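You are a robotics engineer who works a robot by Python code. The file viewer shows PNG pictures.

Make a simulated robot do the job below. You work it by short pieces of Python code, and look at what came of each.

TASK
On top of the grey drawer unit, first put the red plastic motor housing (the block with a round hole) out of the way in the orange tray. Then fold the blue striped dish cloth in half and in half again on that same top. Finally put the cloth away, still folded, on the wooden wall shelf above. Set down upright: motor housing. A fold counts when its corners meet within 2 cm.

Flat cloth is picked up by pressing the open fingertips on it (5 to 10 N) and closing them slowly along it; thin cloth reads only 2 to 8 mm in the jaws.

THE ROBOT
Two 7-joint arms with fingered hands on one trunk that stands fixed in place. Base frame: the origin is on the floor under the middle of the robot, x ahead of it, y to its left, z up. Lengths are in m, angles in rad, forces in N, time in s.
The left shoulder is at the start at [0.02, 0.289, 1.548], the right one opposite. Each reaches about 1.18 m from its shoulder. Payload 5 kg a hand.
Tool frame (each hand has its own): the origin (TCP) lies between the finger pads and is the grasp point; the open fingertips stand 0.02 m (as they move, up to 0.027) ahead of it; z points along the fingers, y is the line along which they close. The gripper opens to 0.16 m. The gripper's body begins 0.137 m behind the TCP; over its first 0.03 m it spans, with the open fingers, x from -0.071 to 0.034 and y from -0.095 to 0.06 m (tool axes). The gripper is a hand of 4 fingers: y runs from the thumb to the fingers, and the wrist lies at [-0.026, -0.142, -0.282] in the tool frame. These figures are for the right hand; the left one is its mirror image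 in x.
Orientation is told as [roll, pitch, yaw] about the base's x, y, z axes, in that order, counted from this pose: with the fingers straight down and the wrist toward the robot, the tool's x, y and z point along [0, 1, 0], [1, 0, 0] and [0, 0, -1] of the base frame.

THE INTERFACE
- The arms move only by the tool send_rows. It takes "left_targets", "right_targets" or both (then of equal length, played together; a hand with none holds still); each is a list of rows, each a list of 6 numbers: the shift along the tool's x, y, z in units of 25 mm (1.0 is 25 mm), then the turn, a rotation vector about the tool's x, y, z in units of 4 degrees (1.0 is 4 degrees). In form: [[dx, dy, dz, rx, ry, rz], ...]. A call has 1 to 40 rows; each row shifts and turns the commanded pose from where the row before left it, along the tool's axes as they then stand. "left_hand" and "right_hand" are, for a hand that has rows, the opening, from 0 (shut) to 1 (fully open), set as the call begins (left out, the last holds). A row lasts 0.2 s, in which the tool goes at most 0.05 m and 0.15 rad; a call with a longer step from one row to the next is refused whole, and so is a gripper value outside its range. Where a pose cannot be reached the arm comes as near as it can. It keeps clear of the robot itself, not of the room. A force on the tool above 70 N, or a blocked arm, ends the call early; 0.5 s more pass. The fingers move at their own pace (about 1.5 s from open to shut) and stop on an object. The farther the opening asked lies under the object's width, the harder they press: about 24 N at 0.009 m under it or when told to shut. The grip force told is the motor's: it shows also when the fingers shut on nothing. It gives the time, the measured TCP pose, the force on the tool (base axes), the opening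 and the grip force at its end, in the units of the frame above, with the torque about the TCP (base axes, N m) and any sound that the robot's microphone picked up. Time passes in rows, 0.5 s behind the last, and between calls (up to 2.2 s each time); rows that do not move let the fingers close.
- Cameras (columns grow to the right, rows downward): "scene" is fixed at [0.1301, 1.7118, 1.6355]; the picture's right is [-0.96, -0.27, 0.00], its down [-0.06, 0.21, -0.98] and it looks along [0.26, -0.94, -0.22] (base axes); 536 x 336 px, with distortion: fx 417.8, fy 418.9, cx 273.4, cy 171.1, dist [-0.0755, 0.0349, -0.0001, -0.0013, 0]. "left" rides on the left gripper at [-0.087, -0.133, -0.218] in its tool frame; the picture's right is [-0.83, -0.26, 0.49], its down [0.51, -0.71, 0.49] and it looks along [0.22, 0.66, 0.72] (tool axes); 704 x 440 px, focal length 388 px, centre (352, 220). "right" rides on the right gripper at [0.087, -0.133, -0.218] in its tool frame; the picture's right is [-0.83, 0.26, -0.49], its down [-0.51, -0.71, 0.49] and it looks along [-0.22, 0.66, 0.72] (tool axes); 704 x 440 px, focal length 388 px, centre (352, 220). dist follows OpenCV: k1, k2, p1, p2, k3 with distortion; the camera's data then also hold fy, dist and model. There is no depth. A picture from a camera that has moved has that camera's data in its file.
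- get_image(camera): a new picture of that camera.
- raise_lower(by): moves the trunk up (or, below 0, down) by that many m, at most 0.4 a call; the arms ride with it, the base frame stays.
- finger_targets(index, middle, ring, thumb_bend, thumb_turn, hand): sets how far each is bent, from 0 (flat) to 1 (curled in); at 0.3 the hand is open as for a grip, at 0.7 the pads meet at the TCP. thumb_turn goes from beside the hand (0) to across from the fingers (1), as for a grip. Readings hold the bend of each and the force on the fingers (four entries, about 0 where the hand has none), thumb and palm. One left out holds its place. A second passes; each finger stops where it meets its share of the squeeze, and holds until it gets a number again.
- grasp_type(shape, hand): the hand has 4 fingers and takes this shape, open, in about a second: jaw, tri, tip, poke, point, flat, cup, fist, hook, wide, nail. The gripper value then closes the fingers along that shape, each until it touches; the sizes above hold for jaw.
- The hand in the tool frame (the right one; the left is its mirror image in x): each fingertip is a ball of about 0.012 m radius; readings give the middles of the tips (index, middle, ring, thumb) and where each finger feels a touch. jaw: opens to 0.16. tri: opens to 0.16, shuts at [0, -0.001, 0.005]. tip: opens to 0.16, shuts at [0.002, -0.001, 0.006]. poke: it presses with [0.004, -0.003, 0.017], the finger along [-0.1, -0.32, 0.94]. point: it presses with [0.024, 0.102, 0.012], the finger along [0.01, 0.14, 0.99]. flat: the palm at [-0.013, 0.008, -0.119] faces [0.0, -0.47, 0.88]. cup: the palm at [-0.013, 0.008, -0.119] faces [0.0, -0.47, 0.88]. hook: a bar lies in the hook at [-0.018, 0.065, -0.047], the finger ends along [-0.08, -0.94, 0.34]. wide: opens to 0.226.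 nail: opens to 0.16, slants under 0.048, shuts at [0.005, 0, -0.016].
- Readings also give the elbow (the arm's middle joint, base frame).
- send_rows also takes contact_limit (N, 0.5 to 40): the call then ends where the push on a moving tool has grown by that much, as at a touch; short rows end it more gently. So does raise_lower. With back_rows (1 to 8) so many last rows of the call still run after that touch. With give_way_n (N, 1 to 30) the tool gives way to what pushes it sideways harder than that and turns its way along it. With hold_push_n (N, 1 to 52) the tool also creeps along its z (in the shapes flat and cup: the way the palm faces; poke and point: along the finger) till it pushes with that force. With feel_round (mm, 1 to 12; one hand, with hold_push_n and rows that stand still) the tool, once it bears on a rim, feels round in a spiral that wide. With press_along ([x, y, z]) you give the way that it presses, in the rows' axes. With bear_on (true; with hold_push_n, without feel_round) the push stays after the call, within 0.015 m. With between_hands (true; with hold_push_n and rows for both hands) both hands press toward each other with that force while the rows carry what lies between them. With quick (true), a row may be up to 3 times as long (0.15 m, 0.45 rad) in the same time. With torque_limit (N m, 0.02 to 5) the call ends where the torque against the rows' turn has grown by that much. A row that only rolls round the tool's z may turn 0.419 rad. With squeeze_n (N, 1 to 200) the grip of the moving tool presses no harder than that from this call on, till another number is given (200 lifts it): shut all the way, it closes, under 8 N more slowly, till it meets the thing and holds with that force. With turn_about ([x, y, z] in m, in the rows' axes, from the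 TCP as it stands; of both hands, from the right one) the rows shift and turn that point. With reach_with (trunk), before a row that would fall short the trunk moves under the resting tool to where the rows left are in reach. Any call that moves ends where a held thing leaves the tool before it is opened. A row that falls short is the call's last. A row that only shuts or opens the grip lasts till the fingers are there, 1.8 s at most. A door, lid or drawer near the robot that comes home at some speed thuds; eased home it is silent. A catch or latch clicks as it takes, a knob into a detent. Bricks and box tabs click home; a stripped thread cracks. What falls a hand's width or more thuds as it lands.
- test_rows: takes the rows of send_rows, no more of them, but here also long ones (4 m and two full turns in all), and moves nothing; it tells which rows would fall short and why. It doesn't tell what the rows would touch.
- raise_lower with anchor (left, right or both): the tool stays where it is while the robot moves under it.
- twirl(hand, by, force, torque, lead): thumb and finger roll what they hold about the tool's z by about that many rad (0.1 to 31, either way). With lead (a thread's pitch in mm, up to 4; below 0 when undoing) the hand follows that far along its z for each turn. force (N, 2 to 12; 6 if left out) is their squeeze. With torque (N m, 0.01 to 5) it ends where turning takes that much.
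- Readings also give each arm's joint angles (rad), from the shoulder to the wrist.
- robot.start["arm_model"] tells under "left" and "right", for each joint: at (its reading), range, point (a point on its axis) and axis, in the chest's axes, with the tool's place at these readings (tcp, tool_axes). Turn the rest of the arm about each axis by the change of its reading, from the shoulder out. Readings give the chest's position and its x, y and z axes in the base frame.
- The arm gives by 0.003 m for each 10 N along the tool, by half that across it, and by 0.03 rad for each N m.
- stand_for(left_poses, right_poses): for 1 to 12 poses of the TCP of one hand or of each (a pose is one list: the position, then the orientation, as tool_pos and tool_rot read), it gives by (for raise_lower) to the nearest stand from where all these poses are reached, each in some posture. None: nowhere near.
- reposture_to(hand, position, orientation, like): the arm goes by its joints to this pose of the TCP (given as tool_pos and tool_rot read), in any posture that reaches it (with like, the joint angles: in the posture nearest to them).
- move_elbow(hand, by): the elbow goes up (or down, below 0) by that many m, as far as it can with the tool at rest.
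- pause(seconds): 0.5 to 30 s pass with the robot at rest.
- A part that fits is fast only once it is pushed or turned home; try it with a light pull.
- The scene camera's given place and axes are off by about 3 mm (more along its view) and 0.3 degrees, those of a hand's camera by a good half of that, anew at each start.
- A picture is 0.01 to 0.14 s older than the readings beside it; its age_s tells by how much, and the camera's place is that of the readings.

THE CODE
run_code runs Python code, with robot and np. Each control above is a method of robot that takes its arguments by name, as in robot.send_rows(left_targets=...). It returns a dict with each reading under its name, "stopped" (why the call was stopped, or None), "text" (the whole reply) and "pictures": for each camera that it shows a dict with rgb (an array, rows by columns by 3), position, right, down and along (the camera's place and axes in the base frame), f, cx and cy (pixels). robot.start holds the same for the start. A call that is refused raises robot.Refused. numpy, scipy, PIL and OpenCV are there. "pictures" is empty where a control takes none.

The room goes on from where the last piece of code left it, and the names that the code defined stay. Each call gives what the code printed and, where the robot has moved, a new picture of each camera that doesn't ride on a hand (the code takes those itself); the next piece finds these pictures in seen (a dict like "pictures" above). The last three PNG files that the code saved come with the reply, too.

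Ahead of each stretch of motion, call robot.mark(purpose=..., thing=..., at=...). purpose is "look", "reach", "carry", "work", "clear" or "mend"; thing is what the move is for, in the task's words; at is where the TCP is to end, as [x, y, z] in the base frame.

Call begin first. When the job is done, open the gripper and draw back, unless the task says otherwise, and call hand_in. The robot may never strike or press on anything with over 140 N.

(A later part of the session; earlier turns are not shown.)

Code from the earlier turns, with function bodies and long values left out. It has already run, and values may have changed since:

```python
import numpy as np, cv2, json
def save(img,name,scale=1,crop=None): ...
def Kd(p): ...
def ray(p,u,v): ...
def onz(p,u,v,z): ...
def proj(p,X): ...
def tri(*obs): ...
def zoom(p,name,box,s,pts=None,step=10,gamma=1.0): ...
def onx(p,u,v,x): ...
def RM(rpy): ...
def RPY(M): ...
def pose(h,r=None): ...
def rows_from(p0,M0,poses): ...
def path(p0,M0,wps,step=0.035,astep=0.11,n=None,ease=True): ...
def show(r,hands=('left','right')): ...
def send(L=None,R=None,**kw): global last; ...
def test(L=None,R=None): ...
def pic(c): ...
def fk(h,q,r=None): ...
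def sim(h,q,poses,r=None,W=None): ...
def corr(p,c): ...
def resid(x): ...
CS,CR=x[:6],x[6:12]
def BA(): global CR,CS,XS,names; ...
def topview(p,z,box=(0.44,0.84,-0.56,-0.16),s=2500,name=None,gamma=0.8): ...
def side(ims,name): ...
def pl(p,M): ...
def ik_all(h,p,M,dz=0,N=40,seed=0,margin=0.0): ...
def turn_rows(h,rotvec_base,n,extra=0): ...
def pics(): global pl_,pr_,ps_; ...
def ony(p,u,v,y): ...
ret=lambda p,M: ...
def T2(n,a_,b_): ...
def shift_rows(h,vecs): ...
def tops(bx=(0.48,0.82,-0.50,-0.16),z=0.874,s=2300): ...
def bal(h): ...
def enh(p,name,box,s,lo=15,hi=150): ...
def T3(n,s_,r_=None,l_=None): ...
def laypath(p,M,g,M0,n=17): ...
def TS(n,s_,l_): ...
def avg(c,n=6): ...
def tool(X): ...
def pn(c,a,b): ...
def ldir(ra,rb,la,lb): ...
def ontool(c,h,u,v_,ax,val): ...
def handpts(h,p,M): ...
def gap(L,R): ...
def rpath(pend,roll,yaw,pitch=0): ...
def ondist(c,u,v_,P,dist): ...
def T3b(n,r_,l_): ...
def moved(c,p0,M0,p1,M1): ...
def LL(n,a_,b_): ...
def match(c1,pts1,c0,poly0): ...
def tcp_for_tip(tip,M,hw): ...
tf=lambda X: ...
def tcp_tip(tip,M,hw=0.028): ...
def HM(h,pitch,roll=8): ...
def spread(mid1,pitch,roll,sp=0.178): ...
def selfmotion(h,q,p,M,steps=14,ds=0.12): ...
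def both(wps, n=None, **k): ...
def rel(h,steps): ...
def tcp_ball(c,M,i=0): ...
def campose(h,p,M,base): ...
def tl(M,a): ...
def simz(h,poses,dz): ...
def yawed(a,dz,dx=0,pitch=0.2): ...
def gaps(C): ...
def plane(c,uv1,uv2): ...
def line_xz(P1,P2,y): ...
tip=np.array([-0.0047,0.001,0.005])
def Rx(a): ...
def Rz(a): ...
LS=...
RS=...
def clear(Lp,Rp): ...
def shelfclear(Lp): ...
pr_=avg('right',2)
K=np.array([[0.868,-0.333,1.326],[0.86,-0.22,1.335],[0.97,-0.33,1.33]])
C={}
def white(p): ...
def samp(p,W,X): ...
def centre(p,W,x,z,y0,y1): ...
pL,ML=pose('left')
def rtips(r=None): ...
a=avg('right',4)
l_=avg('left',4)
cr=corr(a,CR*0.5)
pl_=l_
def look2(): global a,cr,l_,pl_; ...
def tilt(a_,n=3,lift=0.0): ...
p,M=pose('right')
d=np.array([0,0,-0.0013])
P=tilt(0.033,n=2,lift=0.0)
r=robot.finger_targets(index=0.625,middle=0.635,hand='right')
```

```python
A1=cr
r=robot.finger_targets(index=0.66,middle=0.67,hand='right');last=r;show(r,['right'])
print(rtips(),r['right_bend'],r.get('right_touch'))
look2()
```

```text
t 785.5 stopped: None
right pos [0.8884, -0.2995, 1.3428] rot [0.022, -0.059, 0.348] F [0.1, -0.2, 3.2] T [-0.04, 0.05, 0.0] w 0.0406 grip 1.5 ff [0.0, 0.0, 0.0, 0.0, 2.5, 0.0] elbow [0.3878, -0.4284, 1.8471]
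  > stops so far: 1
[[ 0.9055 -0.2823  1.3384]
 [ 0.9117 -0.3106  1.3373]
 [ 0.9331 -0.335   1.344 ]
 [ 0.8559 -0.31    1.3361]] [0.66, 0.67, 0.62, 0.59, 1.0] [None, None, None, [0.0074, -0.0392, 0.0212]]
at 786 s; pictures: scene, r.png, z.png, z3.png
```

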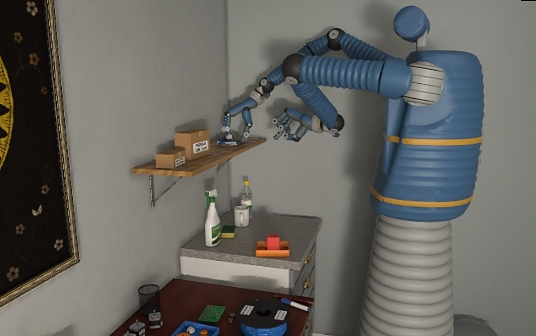

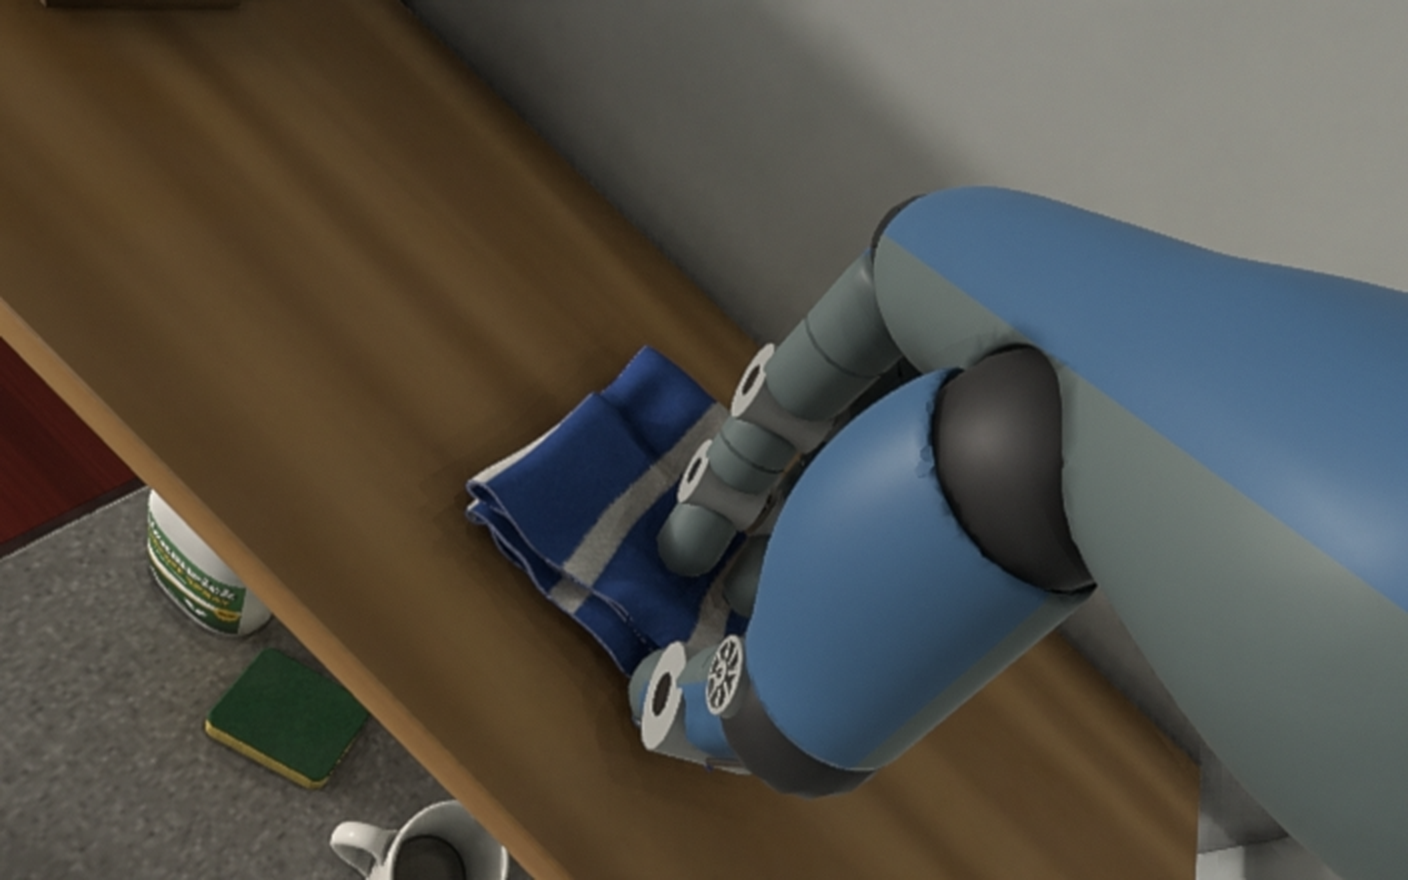

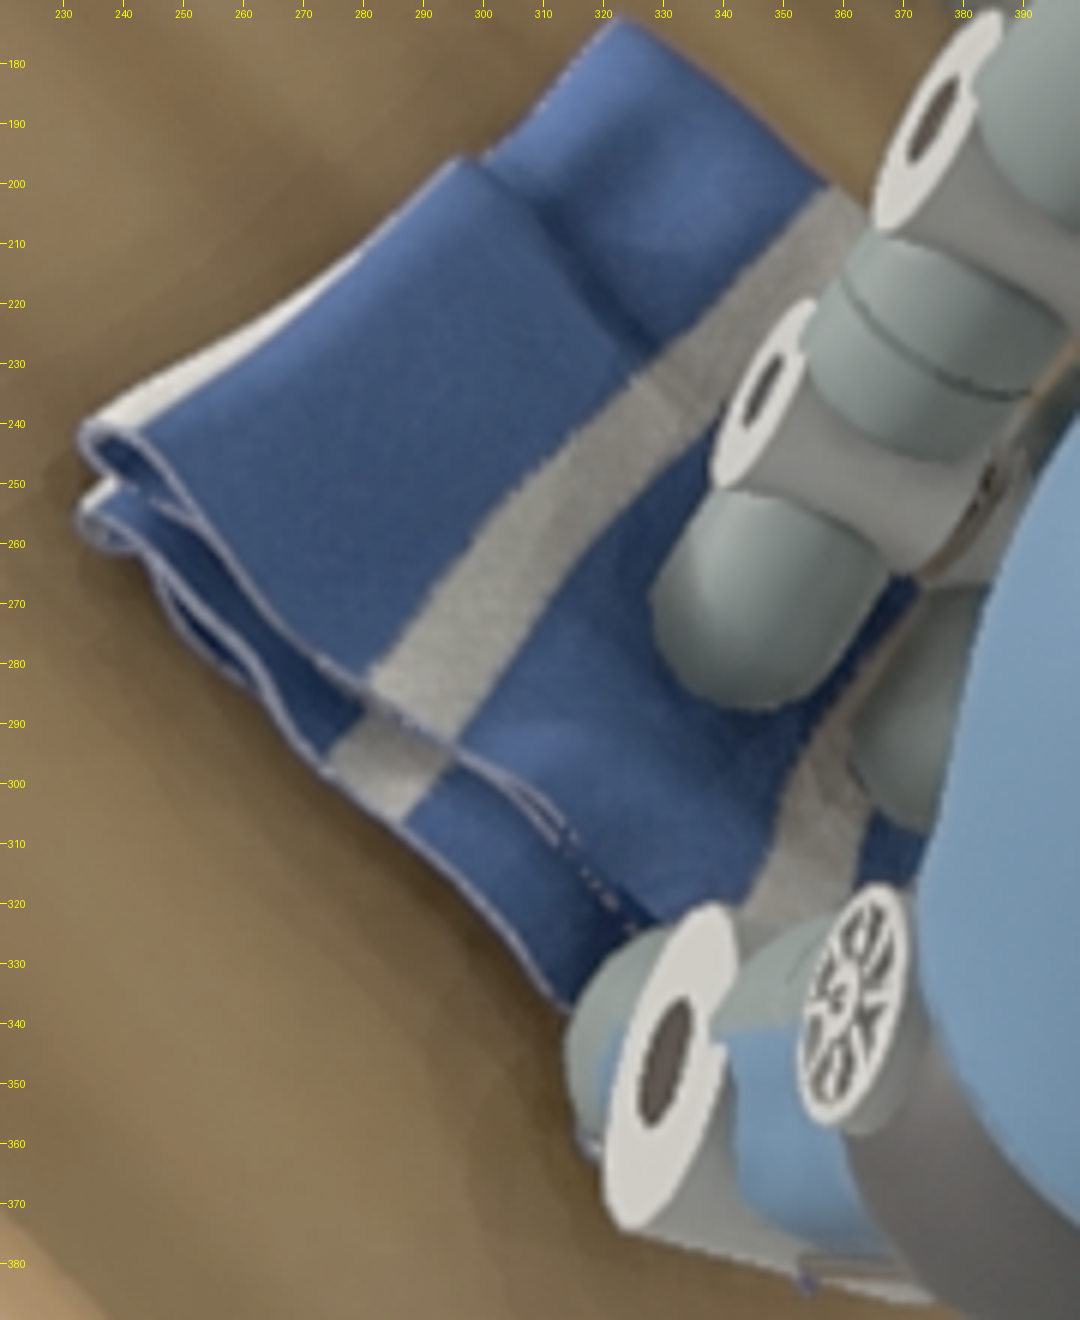

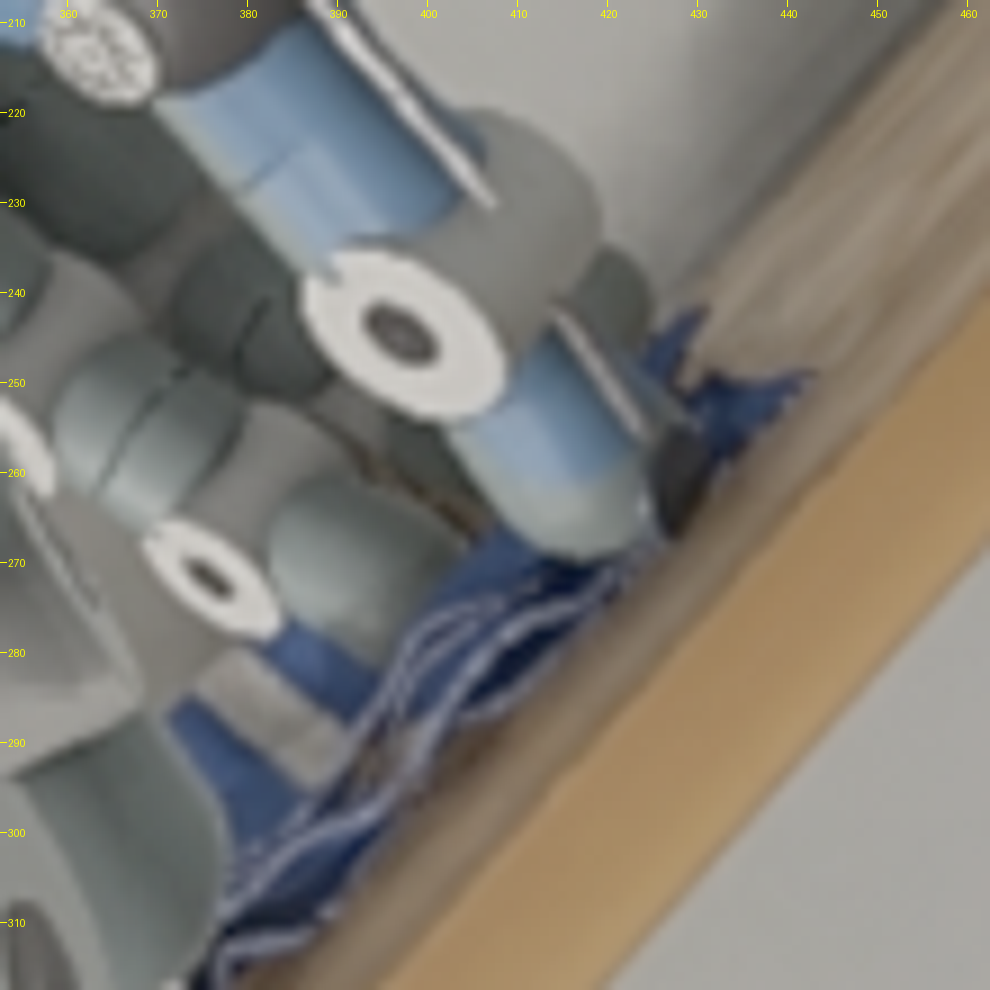

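```python
p,M=pose('right')
gR=np.array([0.885,-0.365,1.43])
PR=[(p+np.array([0,0,z]),M) for z in (0.002,0.006,0.013)]
PR+=path(PR[-1][0],M,[(p+np.array([0,-0.008,0.04]),M),(gR,RM([0,0.08,0.1]))],n=8,ease=False)
PR+=[PR[-1]]
print([clear(pose('left'),x) for x in PR])
t_=robot.test_rows(right_targets=rows_from(p,M,PR))['text'];print(t_)
def look3():
    global a,l_,cr,pl_
    pics()
    a=avg('right',6);l_=avg('left',6);cr=corr(a,CR*0.5);pl_=l_
    u,v=proj(cr,K[0])[0];zoom(a,'z.png',(int(u)-50,int(v)-35,int(u)+40,int(v)+35),14,gamma=0.6)
    u,v=proj(l_,K[0])[0];zoom(l_,'z3.png',(int(u)-45,int(v)-25,int(u)+25,int(v)+40),16,gamma=0.6)
if t_.startswith('every row'):
    robot.mark(purpose='clear',thing='dish cloth',at=[float(x) for x in gR])
    r=send(R=PR[:-1]);look3()
```

```text
[0.092, 0.095, 0.1, 0.113, 0.123, 0.135, 0.147, 0.16, 0.172, 0.183, 0.193, 0.193]
every row is in reach
right fingertips at the last pose, as now bent (base frame): [[0.904, -0.354, 1.422], [0.904, -0.383, 1.422], [0.919, -0.412, 1.427], [0.851, -0.369, 1.428]]
t 786.9 stopped: stopped in row 5 (right hand): the held thing left the tool; the commanded pose is now the measured one
right pos [0.8892, -0.3032, 1.3556] rot [0.02, -0.06, 0.346] F [-0.7, -0.6, -1.2] T [0.03, 0.0, 0.0] w 0.0404 grip 0.1 ff [0.0, 0.1, 0.1, 0.1, 0.0, 0.1] elbow [0.3825, -0.4294, 1.8538]
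  > right joints allow a turn about the tool's z of: [2.094, -0.873]
  > stops so far: 1
  > stopped in row 5 (right hand): the held thing left the tool; the commanded pose is now the measured one
at 787 s; pictures: scene, r.png, z.png, z3.png
```

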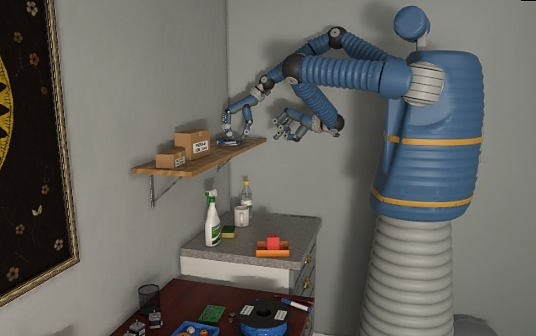

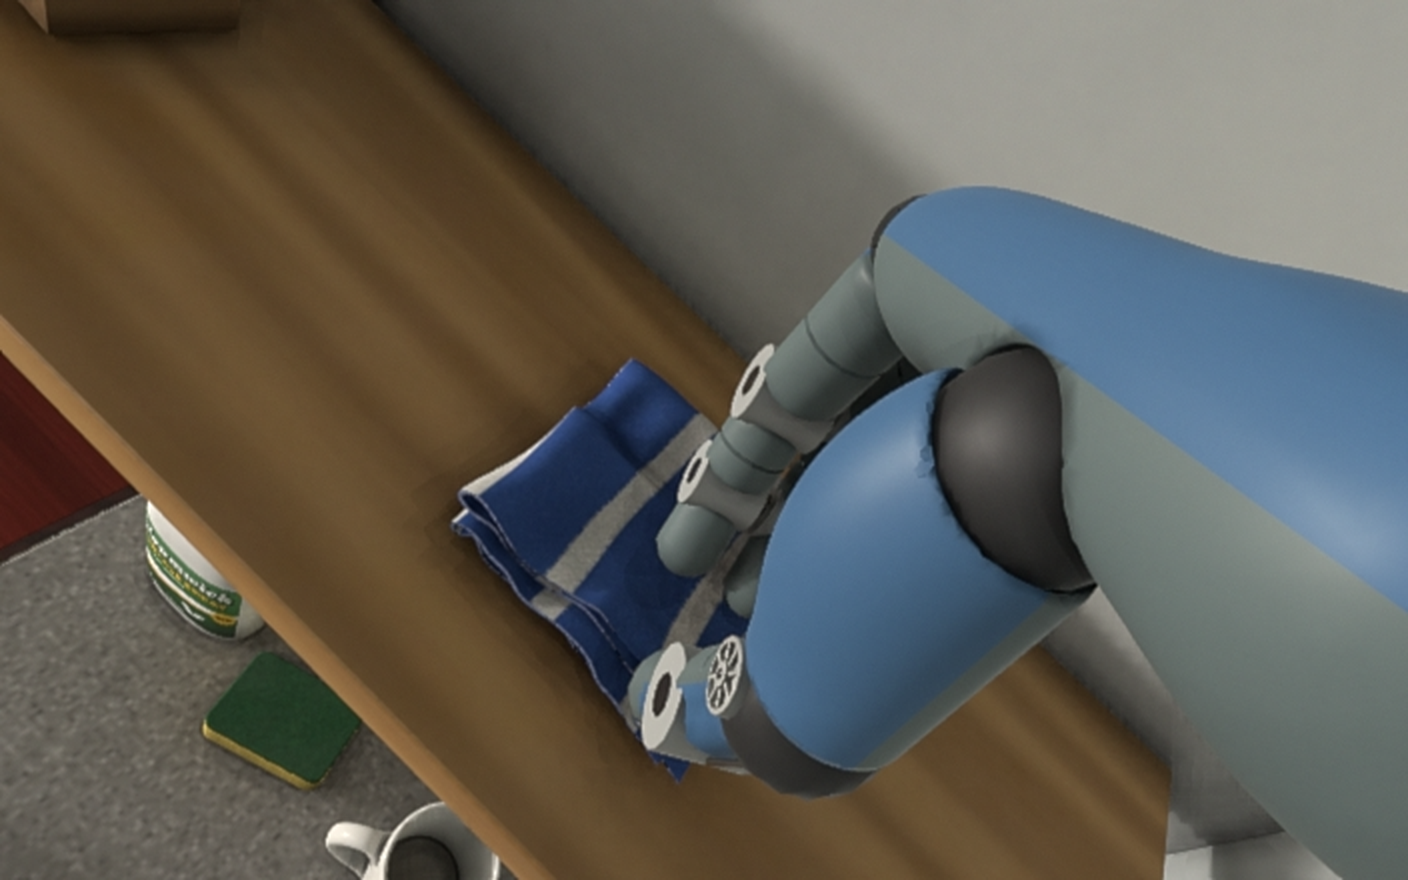

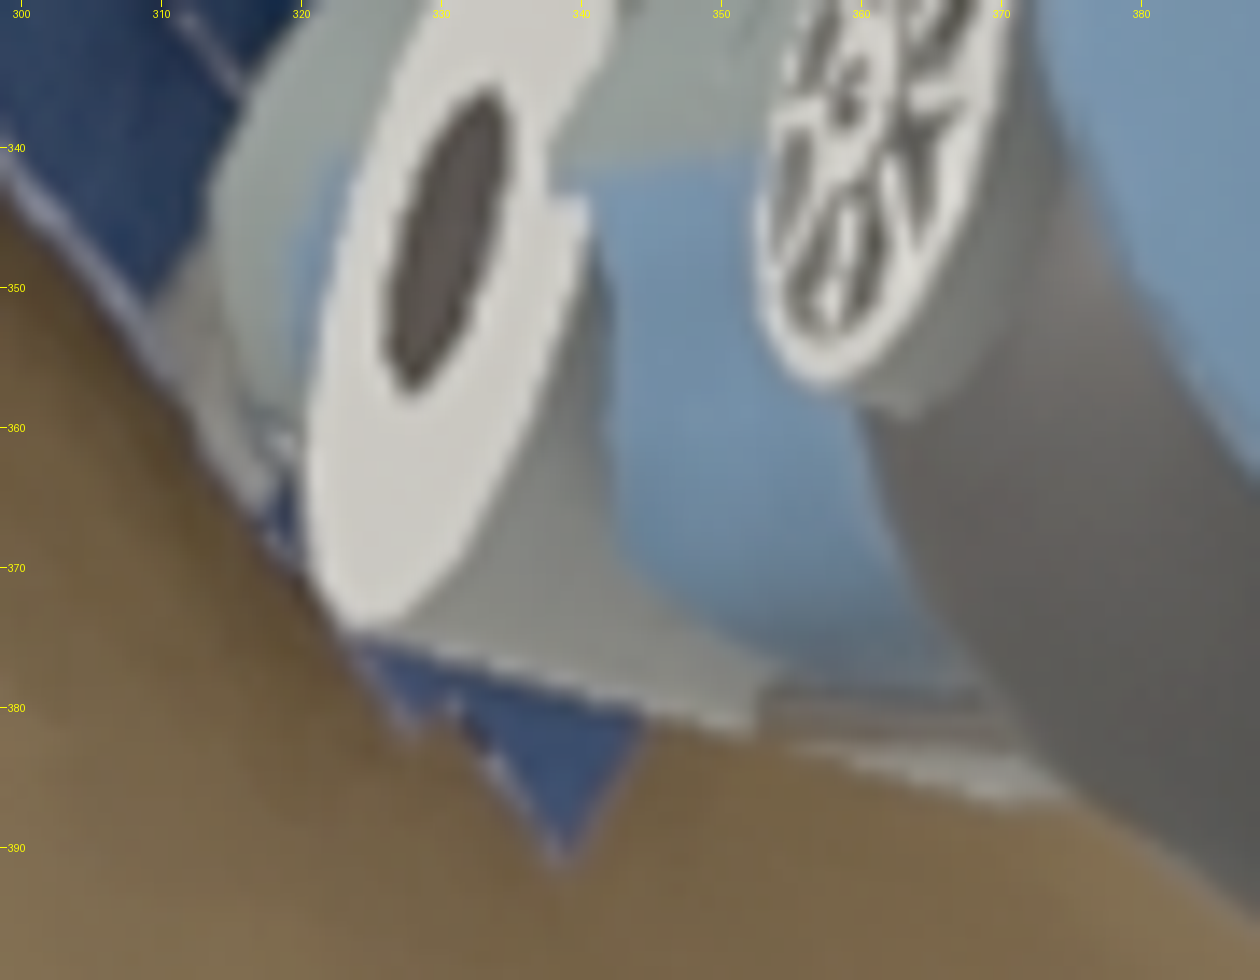

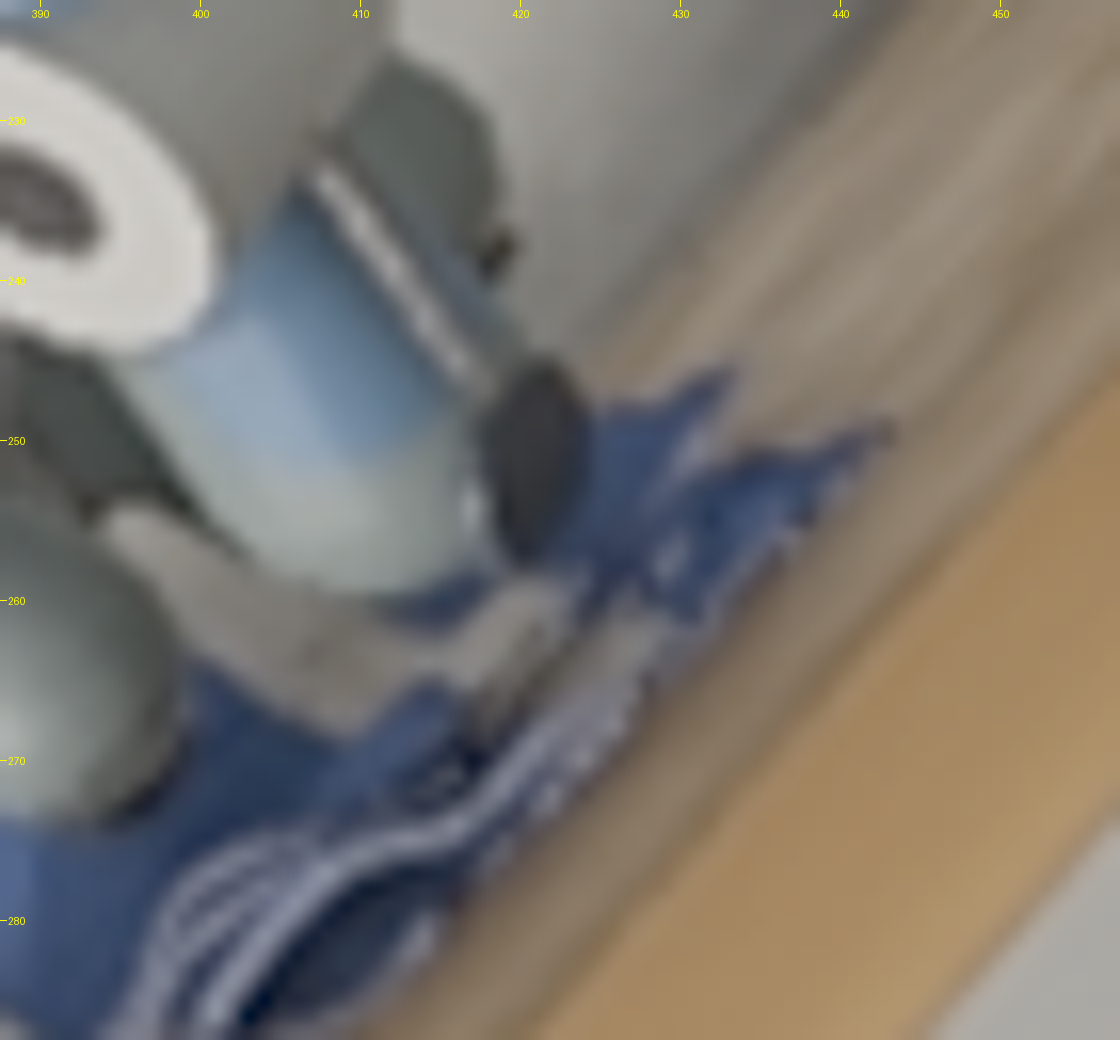

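```python
p,M=pose('right')
PR=path(p,M,[(p+np.array([0,-0.008,0.028]),M),(gR,RM([0,0.08,0.1]))],n=8)
t_=robot.test_rows(right_targets=rows_from(p,M,PR))['text'];print(t_)
if t_.startswith('every row'):
    r=send(R=PR);look3()
```

```text
every row is in reach
right fingertips at the last pose, as now bent (base frame): [[0.902, -0.352, 1.425], [0.903, -0.381, 1.425], [0.917, -0.41, 1.43], [0.849, -0.367, 1.431]]
t 789.0 stopped: None
right pos [0.8835, -0.3636, 1.4314] rot [0.008, 0.074, 0.098] F [0.4, 0.3, 0.2] T [-0.01, -0.01, -0.03] w 0.0404 grip 0.0 ff [0.1, 0.0, 0.0, 0.0, 0.1, 0.1] elbow [0.3705, -0.3721, 1.8957]
  > right joints allow a turn about the tool's z of: [1.571, -0.873]
  > stops so far: 1
at 789 s; pictures: scene, r.png, z.png, z3.png
```

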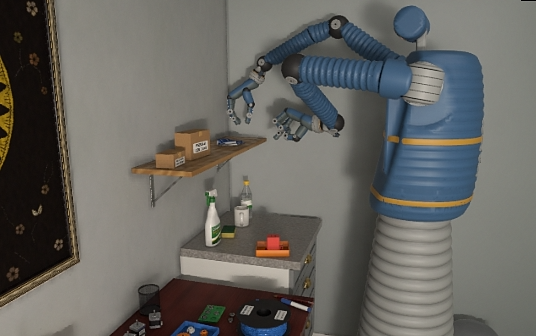

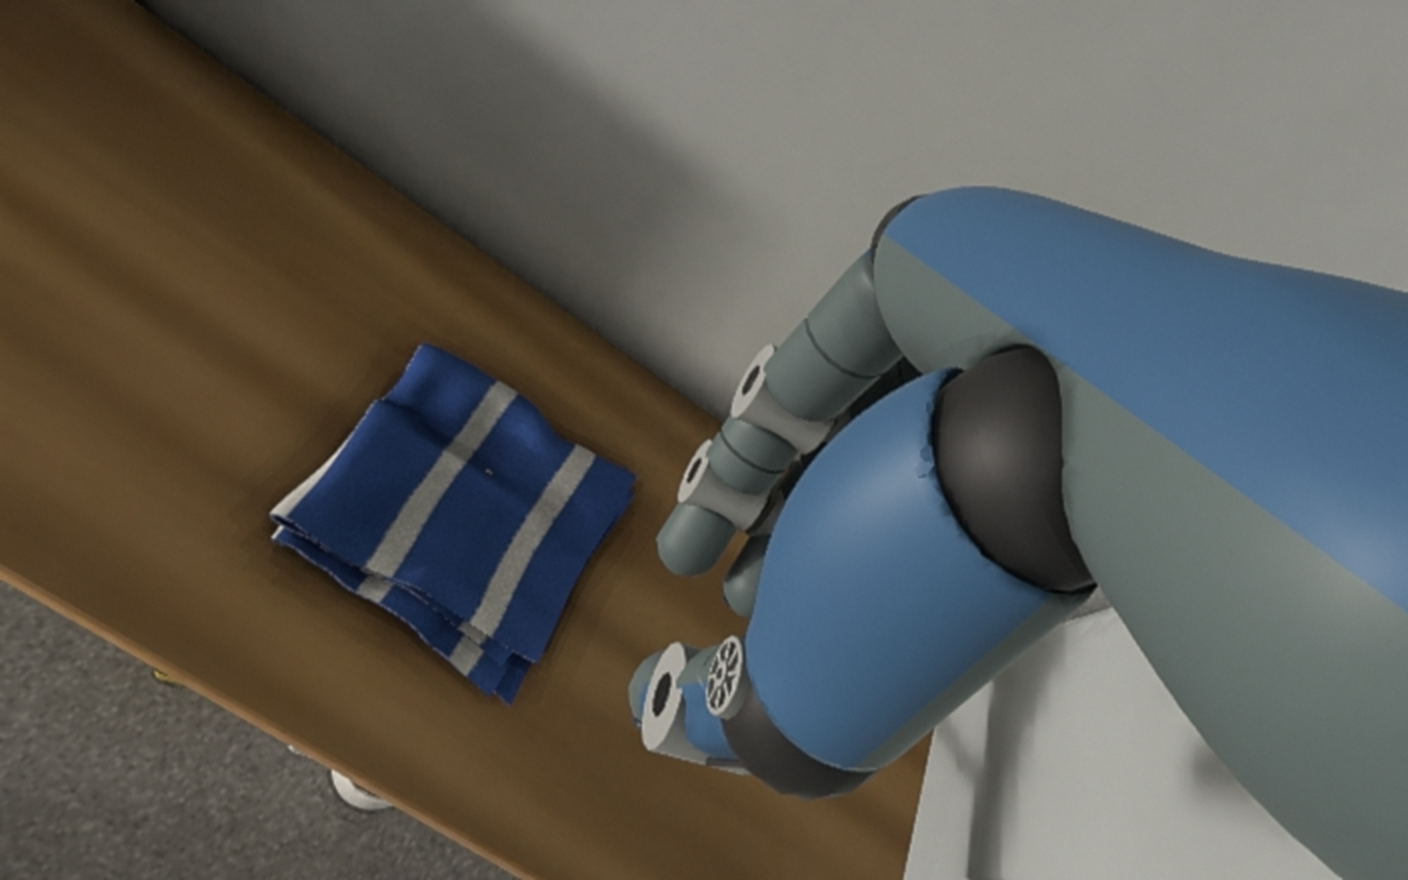

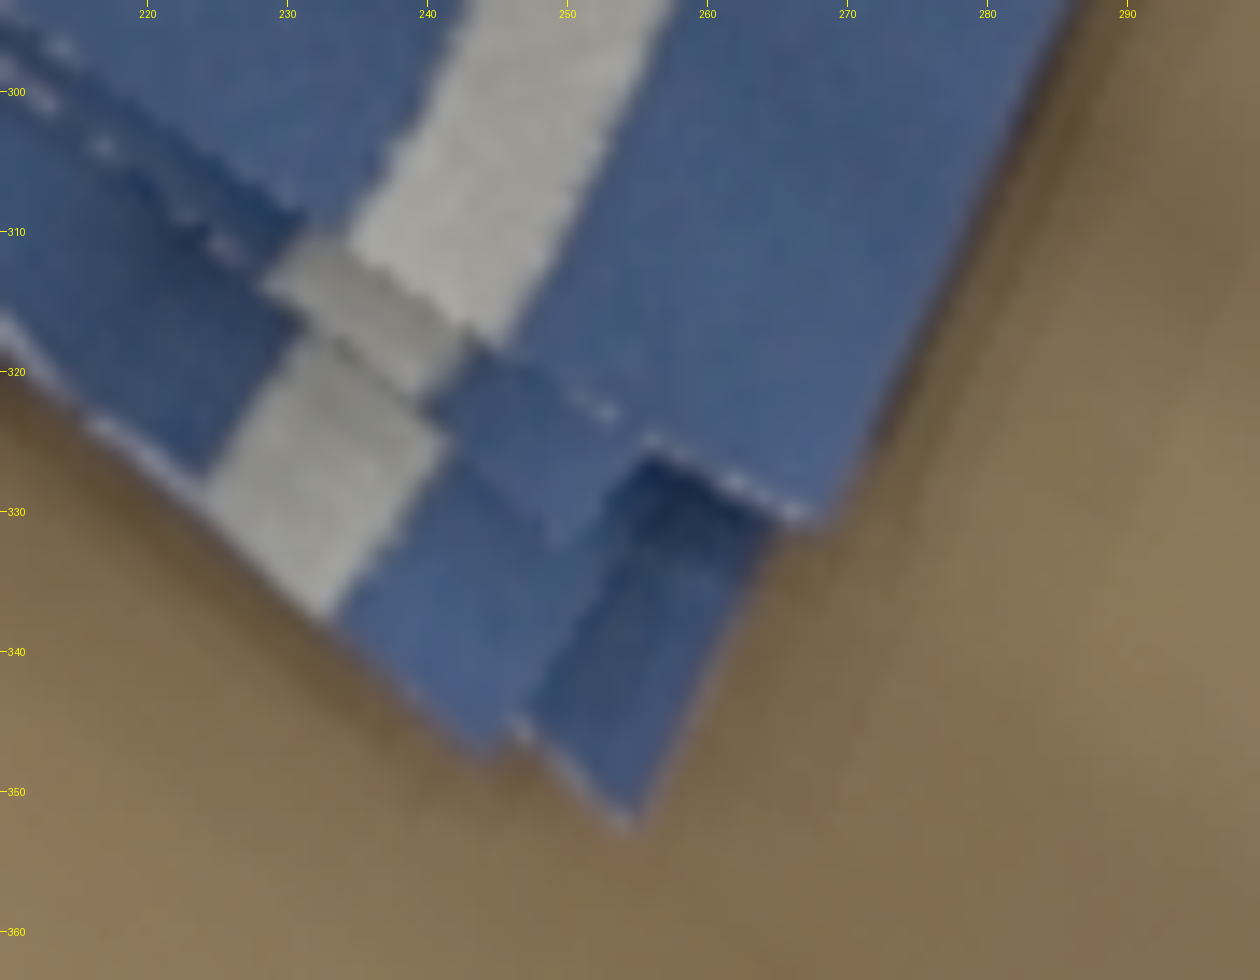

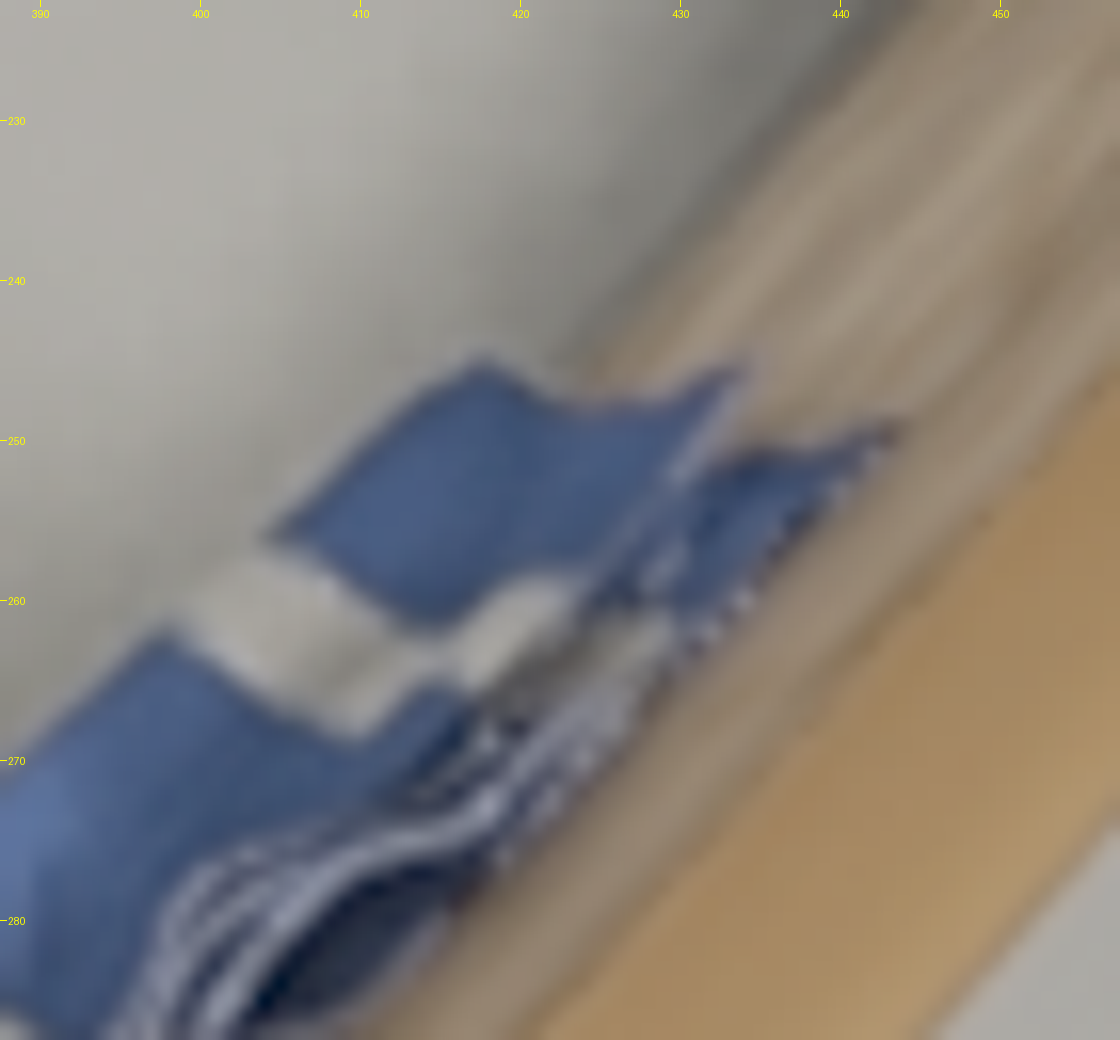

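```python
Cold=C;C={}
C['C1']=T2('C1',(268.5,331.5),(434.5,244.5))
C['C4']=T2('C4',(255,353.5),(444.5,248.3))
C['C3']=onz(cr,244,348.5,C['C4'][2]+0.003);C['C2']=onz(cr,249.5,333,C['C4'][2]+0.0065)
print(C);gaps(C)
zoom(a,'z.png',(125,160,330,365),5,gamma=0.6)
```

```text
C1 [ 0.8698 -0.3384  1.328 ] [0.0011, 0.0011]
C4 [ 0.8512 -0.3395  1.3185] [0.0009, 0.0009]
{'C1': array([ 0.8698, -0.3384,  1.328 ]), 'C4': array([ 0.8512, -0.3395,  1.3185]), 'C3': array([ 0.8491, -0.3298,  1.3215]), 'C2': array([ 0.8611, -0.3266,  1.325 ])}
C1 C4 [0.0185 0.0011 0.0095] 2D 0.0186 3D 0.0209
C1 C3 [ 0.0207 -0.0086  0.0065] 2D 0.0224 3D 0.0233
C1 C2 [ 0.0087 -0.0118  0.003 ] 2D 0.0146 3D 0.0150
C4 C3 [ 0.0021 -0.0097 -0.003 ] 2D 0.0099 3D 0.0104
C4 C2 [-0.0099 -0.0129 -0.0065] 2D 0.0163 3D 0.0175
C3 C2 [-0.012  -0.0032 -0.0035] 2D 0.0124 3D 0.0129
at 789 s; pictures: z.png
```

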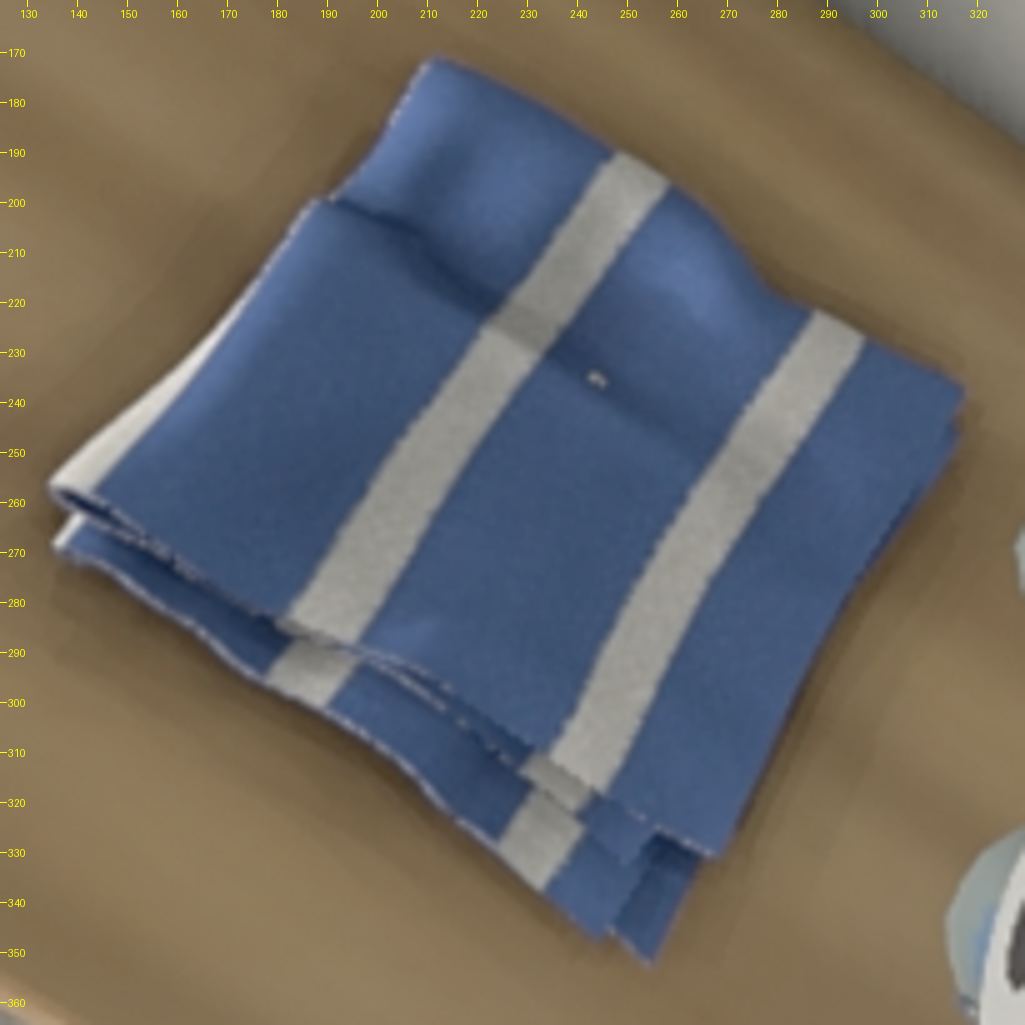

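```python
for nm,uv,z in (('low edge s2',(228.5,333.5),1.3215),('2nd s2',(234,318),1.325),('top s2',(240,315),1.328),('low edge mid',(205,311),1.327),('low s1',(184,299),1.325),('top s1',(190,287),1.333),('valley s2',(272,250),1.328),('valley mid',(247,237),1.329),('side',(292,285),1.328)):
    print(nm,onz(cr,*uv,z))
RS0=RS
RS=[((0.0096,-0.006,-0.0642),0.013),((0.005,-0.021,-0.043),0.016),((0.005,-0.037,-0.06),0.015),((0.005,-0.052,-0.075),0.02),((0.0,-0.065,-0.1),0.022),((0,-0.07,-0.135),0.025),((-0.02,-0.02,-0.16),0.05),((0.087,-0.133,-0.218),0.025),((0.011,0.013,0.006),0.012),((-0.019,0.013,0.006),0.012),((-0.02,-0.07,-0.21),0.05)]
def rpose(ix,rpy,by=0.028):
    M=RM(rpy);return (np.array(ix)-M@np.array([0.0103,by,0.0062]),M)
def lpose(b,M=None):
    M=ML if M is None else M;return (np.array(b)-M@tip,M)
pL,ML=pose('left')
for yl in (-0.315,-0.305,-0.295):
  for pit,yaw in ((0.1,0),(0.2,0),(0.3,0),(0.2,0.15),(0.3,0.15),(0.2,0.3)):
    Rp=rpose((0.918,-0.294,1.339),(0.02,pit,yaw))
    print(yl,pit,yaw,np.round(Rp[0],3),[clear(lpose((0.842,yl,1.332),Rz(dz)@ML),Rp) for dz in (0,-0.25,-0.5)])
p,M=pose('right')
for pit in (0.2,0.3,0.38):
    Rp=rpose((0.918,-0.294,1.339),(0.02,pit,0.1))
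    print(pit,robot.test_rows(right_targets=rows_from(p,M,path(p,M,[Rp],n=8)))['text'])
```

```text
low edge s2 [ 0.8528 -0.3122  1.3215]
2nd s2 [ 0.8649 -0.3088  1.325 ]
top s2 [ 0.8687 -0.3115  1.328 ]
low edge mid [ 0.8567 -0.2859  1.327 ]
low s1 [ 0.8566 -0.2665  1.325 ]
top s1 [ 0.8647 -0.265   1.333 ]
valley s2 [ 0.9367 -0.3032  1.328 ]
valley mid [ 0.9329 -0.2772  1.329 ]
side [ 0.9178 -0.3367  1.328 ]
-0.315 0.1 0 [ 0.891 -0.304  1.348] [-0.02, -0.021, -0.021]
-0.315 0.2 0 [ 0.892 -0.304  1.35 ] [-0.013, -0.017, -0.021]
-0.315 0.3 0 [ 0.893 -0.304  1.353] [-0.003, -0.008, -0.013]
-0.315 0.2 0.15 [ 0.894 -0.308  1.35 ] [-0.005, -0.009, -0.013]
-0.315 0.3 0.15 [ 0.895 -0.308  1.353] [0.002, -0.003, -0.008]
-0.315 0.2 0.3 [ 0.896 -0.312  1.35 ] [-0.003, -0.003, -0.004]
-0.305 0.1 0 [ 0.891 -0.304  1.348] [-0.017, -0.018, -0.018]
-0.305 0.2 0 [ 0.892 -0.304  1.35 ] [-0.007, -0.009, -0.012]
-0.305 0.3 0 [ 0.893 -0.304  1.353] [0.002, -0.002, -0.007]
-0.305 0.2 0.15 [ 0.894 -0.308  1.35 ] [-0.005, -0.005, -0.005]
-0.305 0.3 0.15 [ 0.895 -0.308  1.353] [0.006, 0.004, -0.0]
-0.305 0.2 0.3 [ 0.896 -0.312  1.35 ] [-0.0, 0.0, 0.0]
-0.295 0.1 0 [ 0.891 -0.304  1.348] [-0.017, -0.016, -0.016]
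-0.295 0.2 0 [ 0.892 -0.304  1.35 ] [-0.006, -0.006, -0.006]
-0.295 0.3 0 [ 0.893 -0.304  1.353] [0.005, 0.005, 0.001]
-0.295 0.2 0.15 [ 0.894 -0.308  1.35 ] [-0.002, -0.001, -0.001]
-0.295 0.3 0.15 [ 0.895 -0.308  1.353] [0.008, 0.008, 0.008]
-0.295 0.2 0.3 [ 0.896 -0.312  1.35 ] [0.005, 0.006, 0.006]
0.2 every row is in reach
right fingertips at the last pose, as now bent (base frame): [[0.91, -0.296, 1.341], [0.911, -0.325, 1.341], [0.926, -0.354, 1.345], [0.858, -0.311, 1.354]]
0.3 every row is in reach
right fingertips at the last pose, as now bent (base frame): [[0.91, -0.296, 1.342], [0.911, -0.325, 1.342], [0.926, -0.354, 1.345], [0.86, -0.31, 1.36]]
0.38 every row is in reach
right fingertips at the last pose, as now bent (base frame): [[0.91, -0.296, 1.343], [0.911, -0.325, 1.343], [0.926, -0.354, 1.344], [0.862, -0.31, 1.365]]
at 789 s; pictures: scene
```

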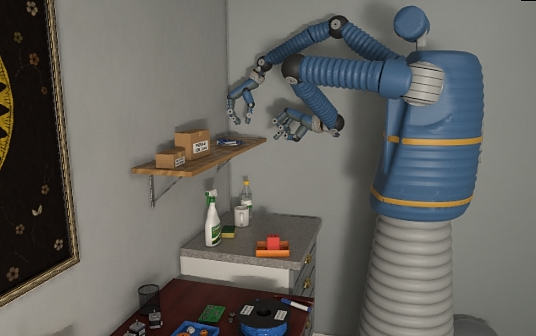

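```python
LS0=LS;tip0=tip
tip=np.array([-0.011,0.092,0.005])
LS=[(tuple(tip),0.012),((-0.011,0.098,-0.022),0.014),((-0.011,0.092,-0.058),0.015),((-0.011,0.075,-0.08),0.015)]+LS0[3:]
def sc2(Lp):
    a=np.array([Lp[0]+Lp[1]@np.array(c) for c,_ in LS[1:]]);ra=np.array([x for _,x in LS[1:]])
    dx=np.maximum(0.802-a[:,0],0);dz=np.maximum(np.maximum(a[:,2]-1.322,1.303-a[:,2]),0)
    d=np.hypot(dx,dz)-ra;return round(float(d.min()),3),int(d.argmin())+1
Rp=rpose((0.918,-0.294,1.339),(0.02,0.06,0.0))
pL,ML=pose('left')
for rpy in ((0.441,-0.797,-0.607),(0.3,-0.75,-0.45),(0.2,-0.7,-0.35),(0.2,-0.85,-0.35),(0.3,-0.65,-0.45),(0.1,-0.8,-0.25)):
    Lp=lpose((0.845,-0.315,1.332),RM(rpy))
    print(rpy,np.round(Lp[0],3),'z',np.round(Lp[1][:,2],2),'hand',clear(Lp,Rp),'shelf',sc2(Lp),'cam',np.round(campose('left',*Lp,pl_)['position'],3),robot.test_rows(left_targets=rows_from(pL,ML,path(pL,ML,[Lp],n=8)))['text'].split('\n')[0])
c=campose('right',*Rp,pr_);print(c['position']);print(np.round(proj(c,np.array(list(C.values())+[[0.845,-0.315,1.332],[0.8647,-0.265,1.333]]))))
Lp=lpose((0.845,-0.315,1.332),ML);print(np.round(proj(c,np.array([Lp[0]+Lp[1]@np.array(x) for x,_ in LS[:5]]))))
```

```text
(0.441, -0.797, -0.607) [ 0.791 -0.268  1.273] z [ 0.77 -0.02 -0.63] hand 0.031 shelf (0.017, 4) cam [ 0.524 -0.291  1.288] every row is in reach
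(0.3, -0.75, -0.45) [ 0.783 -0.275  1.275] z [ 0.71 -0.02 -0.7 ] hand 0.028 shelf (0.019, 1) cam [ 0.521 -0.312  1.317] every row is in reach
(0.2, -0.7, -0.35) [ 0.778 -0.28   1.278] z [ 0.66 -0.03 -0.75] hand 0.026 shelf (0.02, 1) cam [ 0.521 -0.323  1.341] every row is in reach
(0.2, -0.85, -0.35) [ 0.786 -0.283  1.268] z [ 0.76 -0.07 -0.65] hand 0.029 shelf (0.013, 4) cam [ 0.523 -0.323  1.296] every row is in reach
(0.3, -0.65, -0.45) [ 0.779 -0.273  1.283] z [ 0.65  0.01 -0.76] hand 0.026 shelf (0.02, 1) cam [ 0.521 -0.312  1.346] every row is in reach
(0.1, -0.8, -0.25) [ 0.781 -0.288  1.27 ] z [ 0.72 -0.08 -0.69] hand 0.027 shelf (0.015, 4) cam [ 0.521 -0.333  1.319] every row is in reach
[ 0.7703 -0.2222  1.5754]
[[373. 359.]
 [361. 387.]
 [350. 384.]
 [353. 364.]
 [336. 379.]
 [280. 317.]]
[[336. 379.]
 [345. 405.]
 [337. 464.]
 [306. 527.]
 [245. 446.]]
at 789 s; pictures: scene
```

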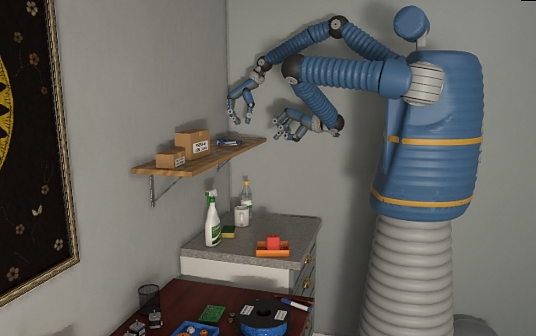

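```python
robot.mark(purpose='mend',thing='dish cloth',at=[float(x) for x in Rp[0]])
r=robot.finger_targets(index=0.3,hand='left');last=r
print(r['left_fingertips'],r['left_bend'],r['stopped'])
r=robot.finger_targets(index=0.615,middle=0.615,thumb_bend=0.95,hand='right');last=r
print(r['right_fingertips'],r['right_bend'],r['stopped'])
pics()
```

```text
[[-0.0082, 0.0208, 0.0095], [0.0161, -0.0061, -0.0731], [0.0448, -0.0119, -0.0875], [-0.0098, -0.0046, -0.0647]] [0.59, 0.93, 0.95, 1.0, 1.0] None
[[0.0108, 0.0368, 0.0068], [-0.0191, 0.0311, 0.0062], [-0.0486, 0.0299, -0.0005], [0.0107, 0.0277, -0.019]] [0.57, 0.61, 0.62, 0.8, 1.0] None
at 792 s; pictures: scene, l.png, r.png
```

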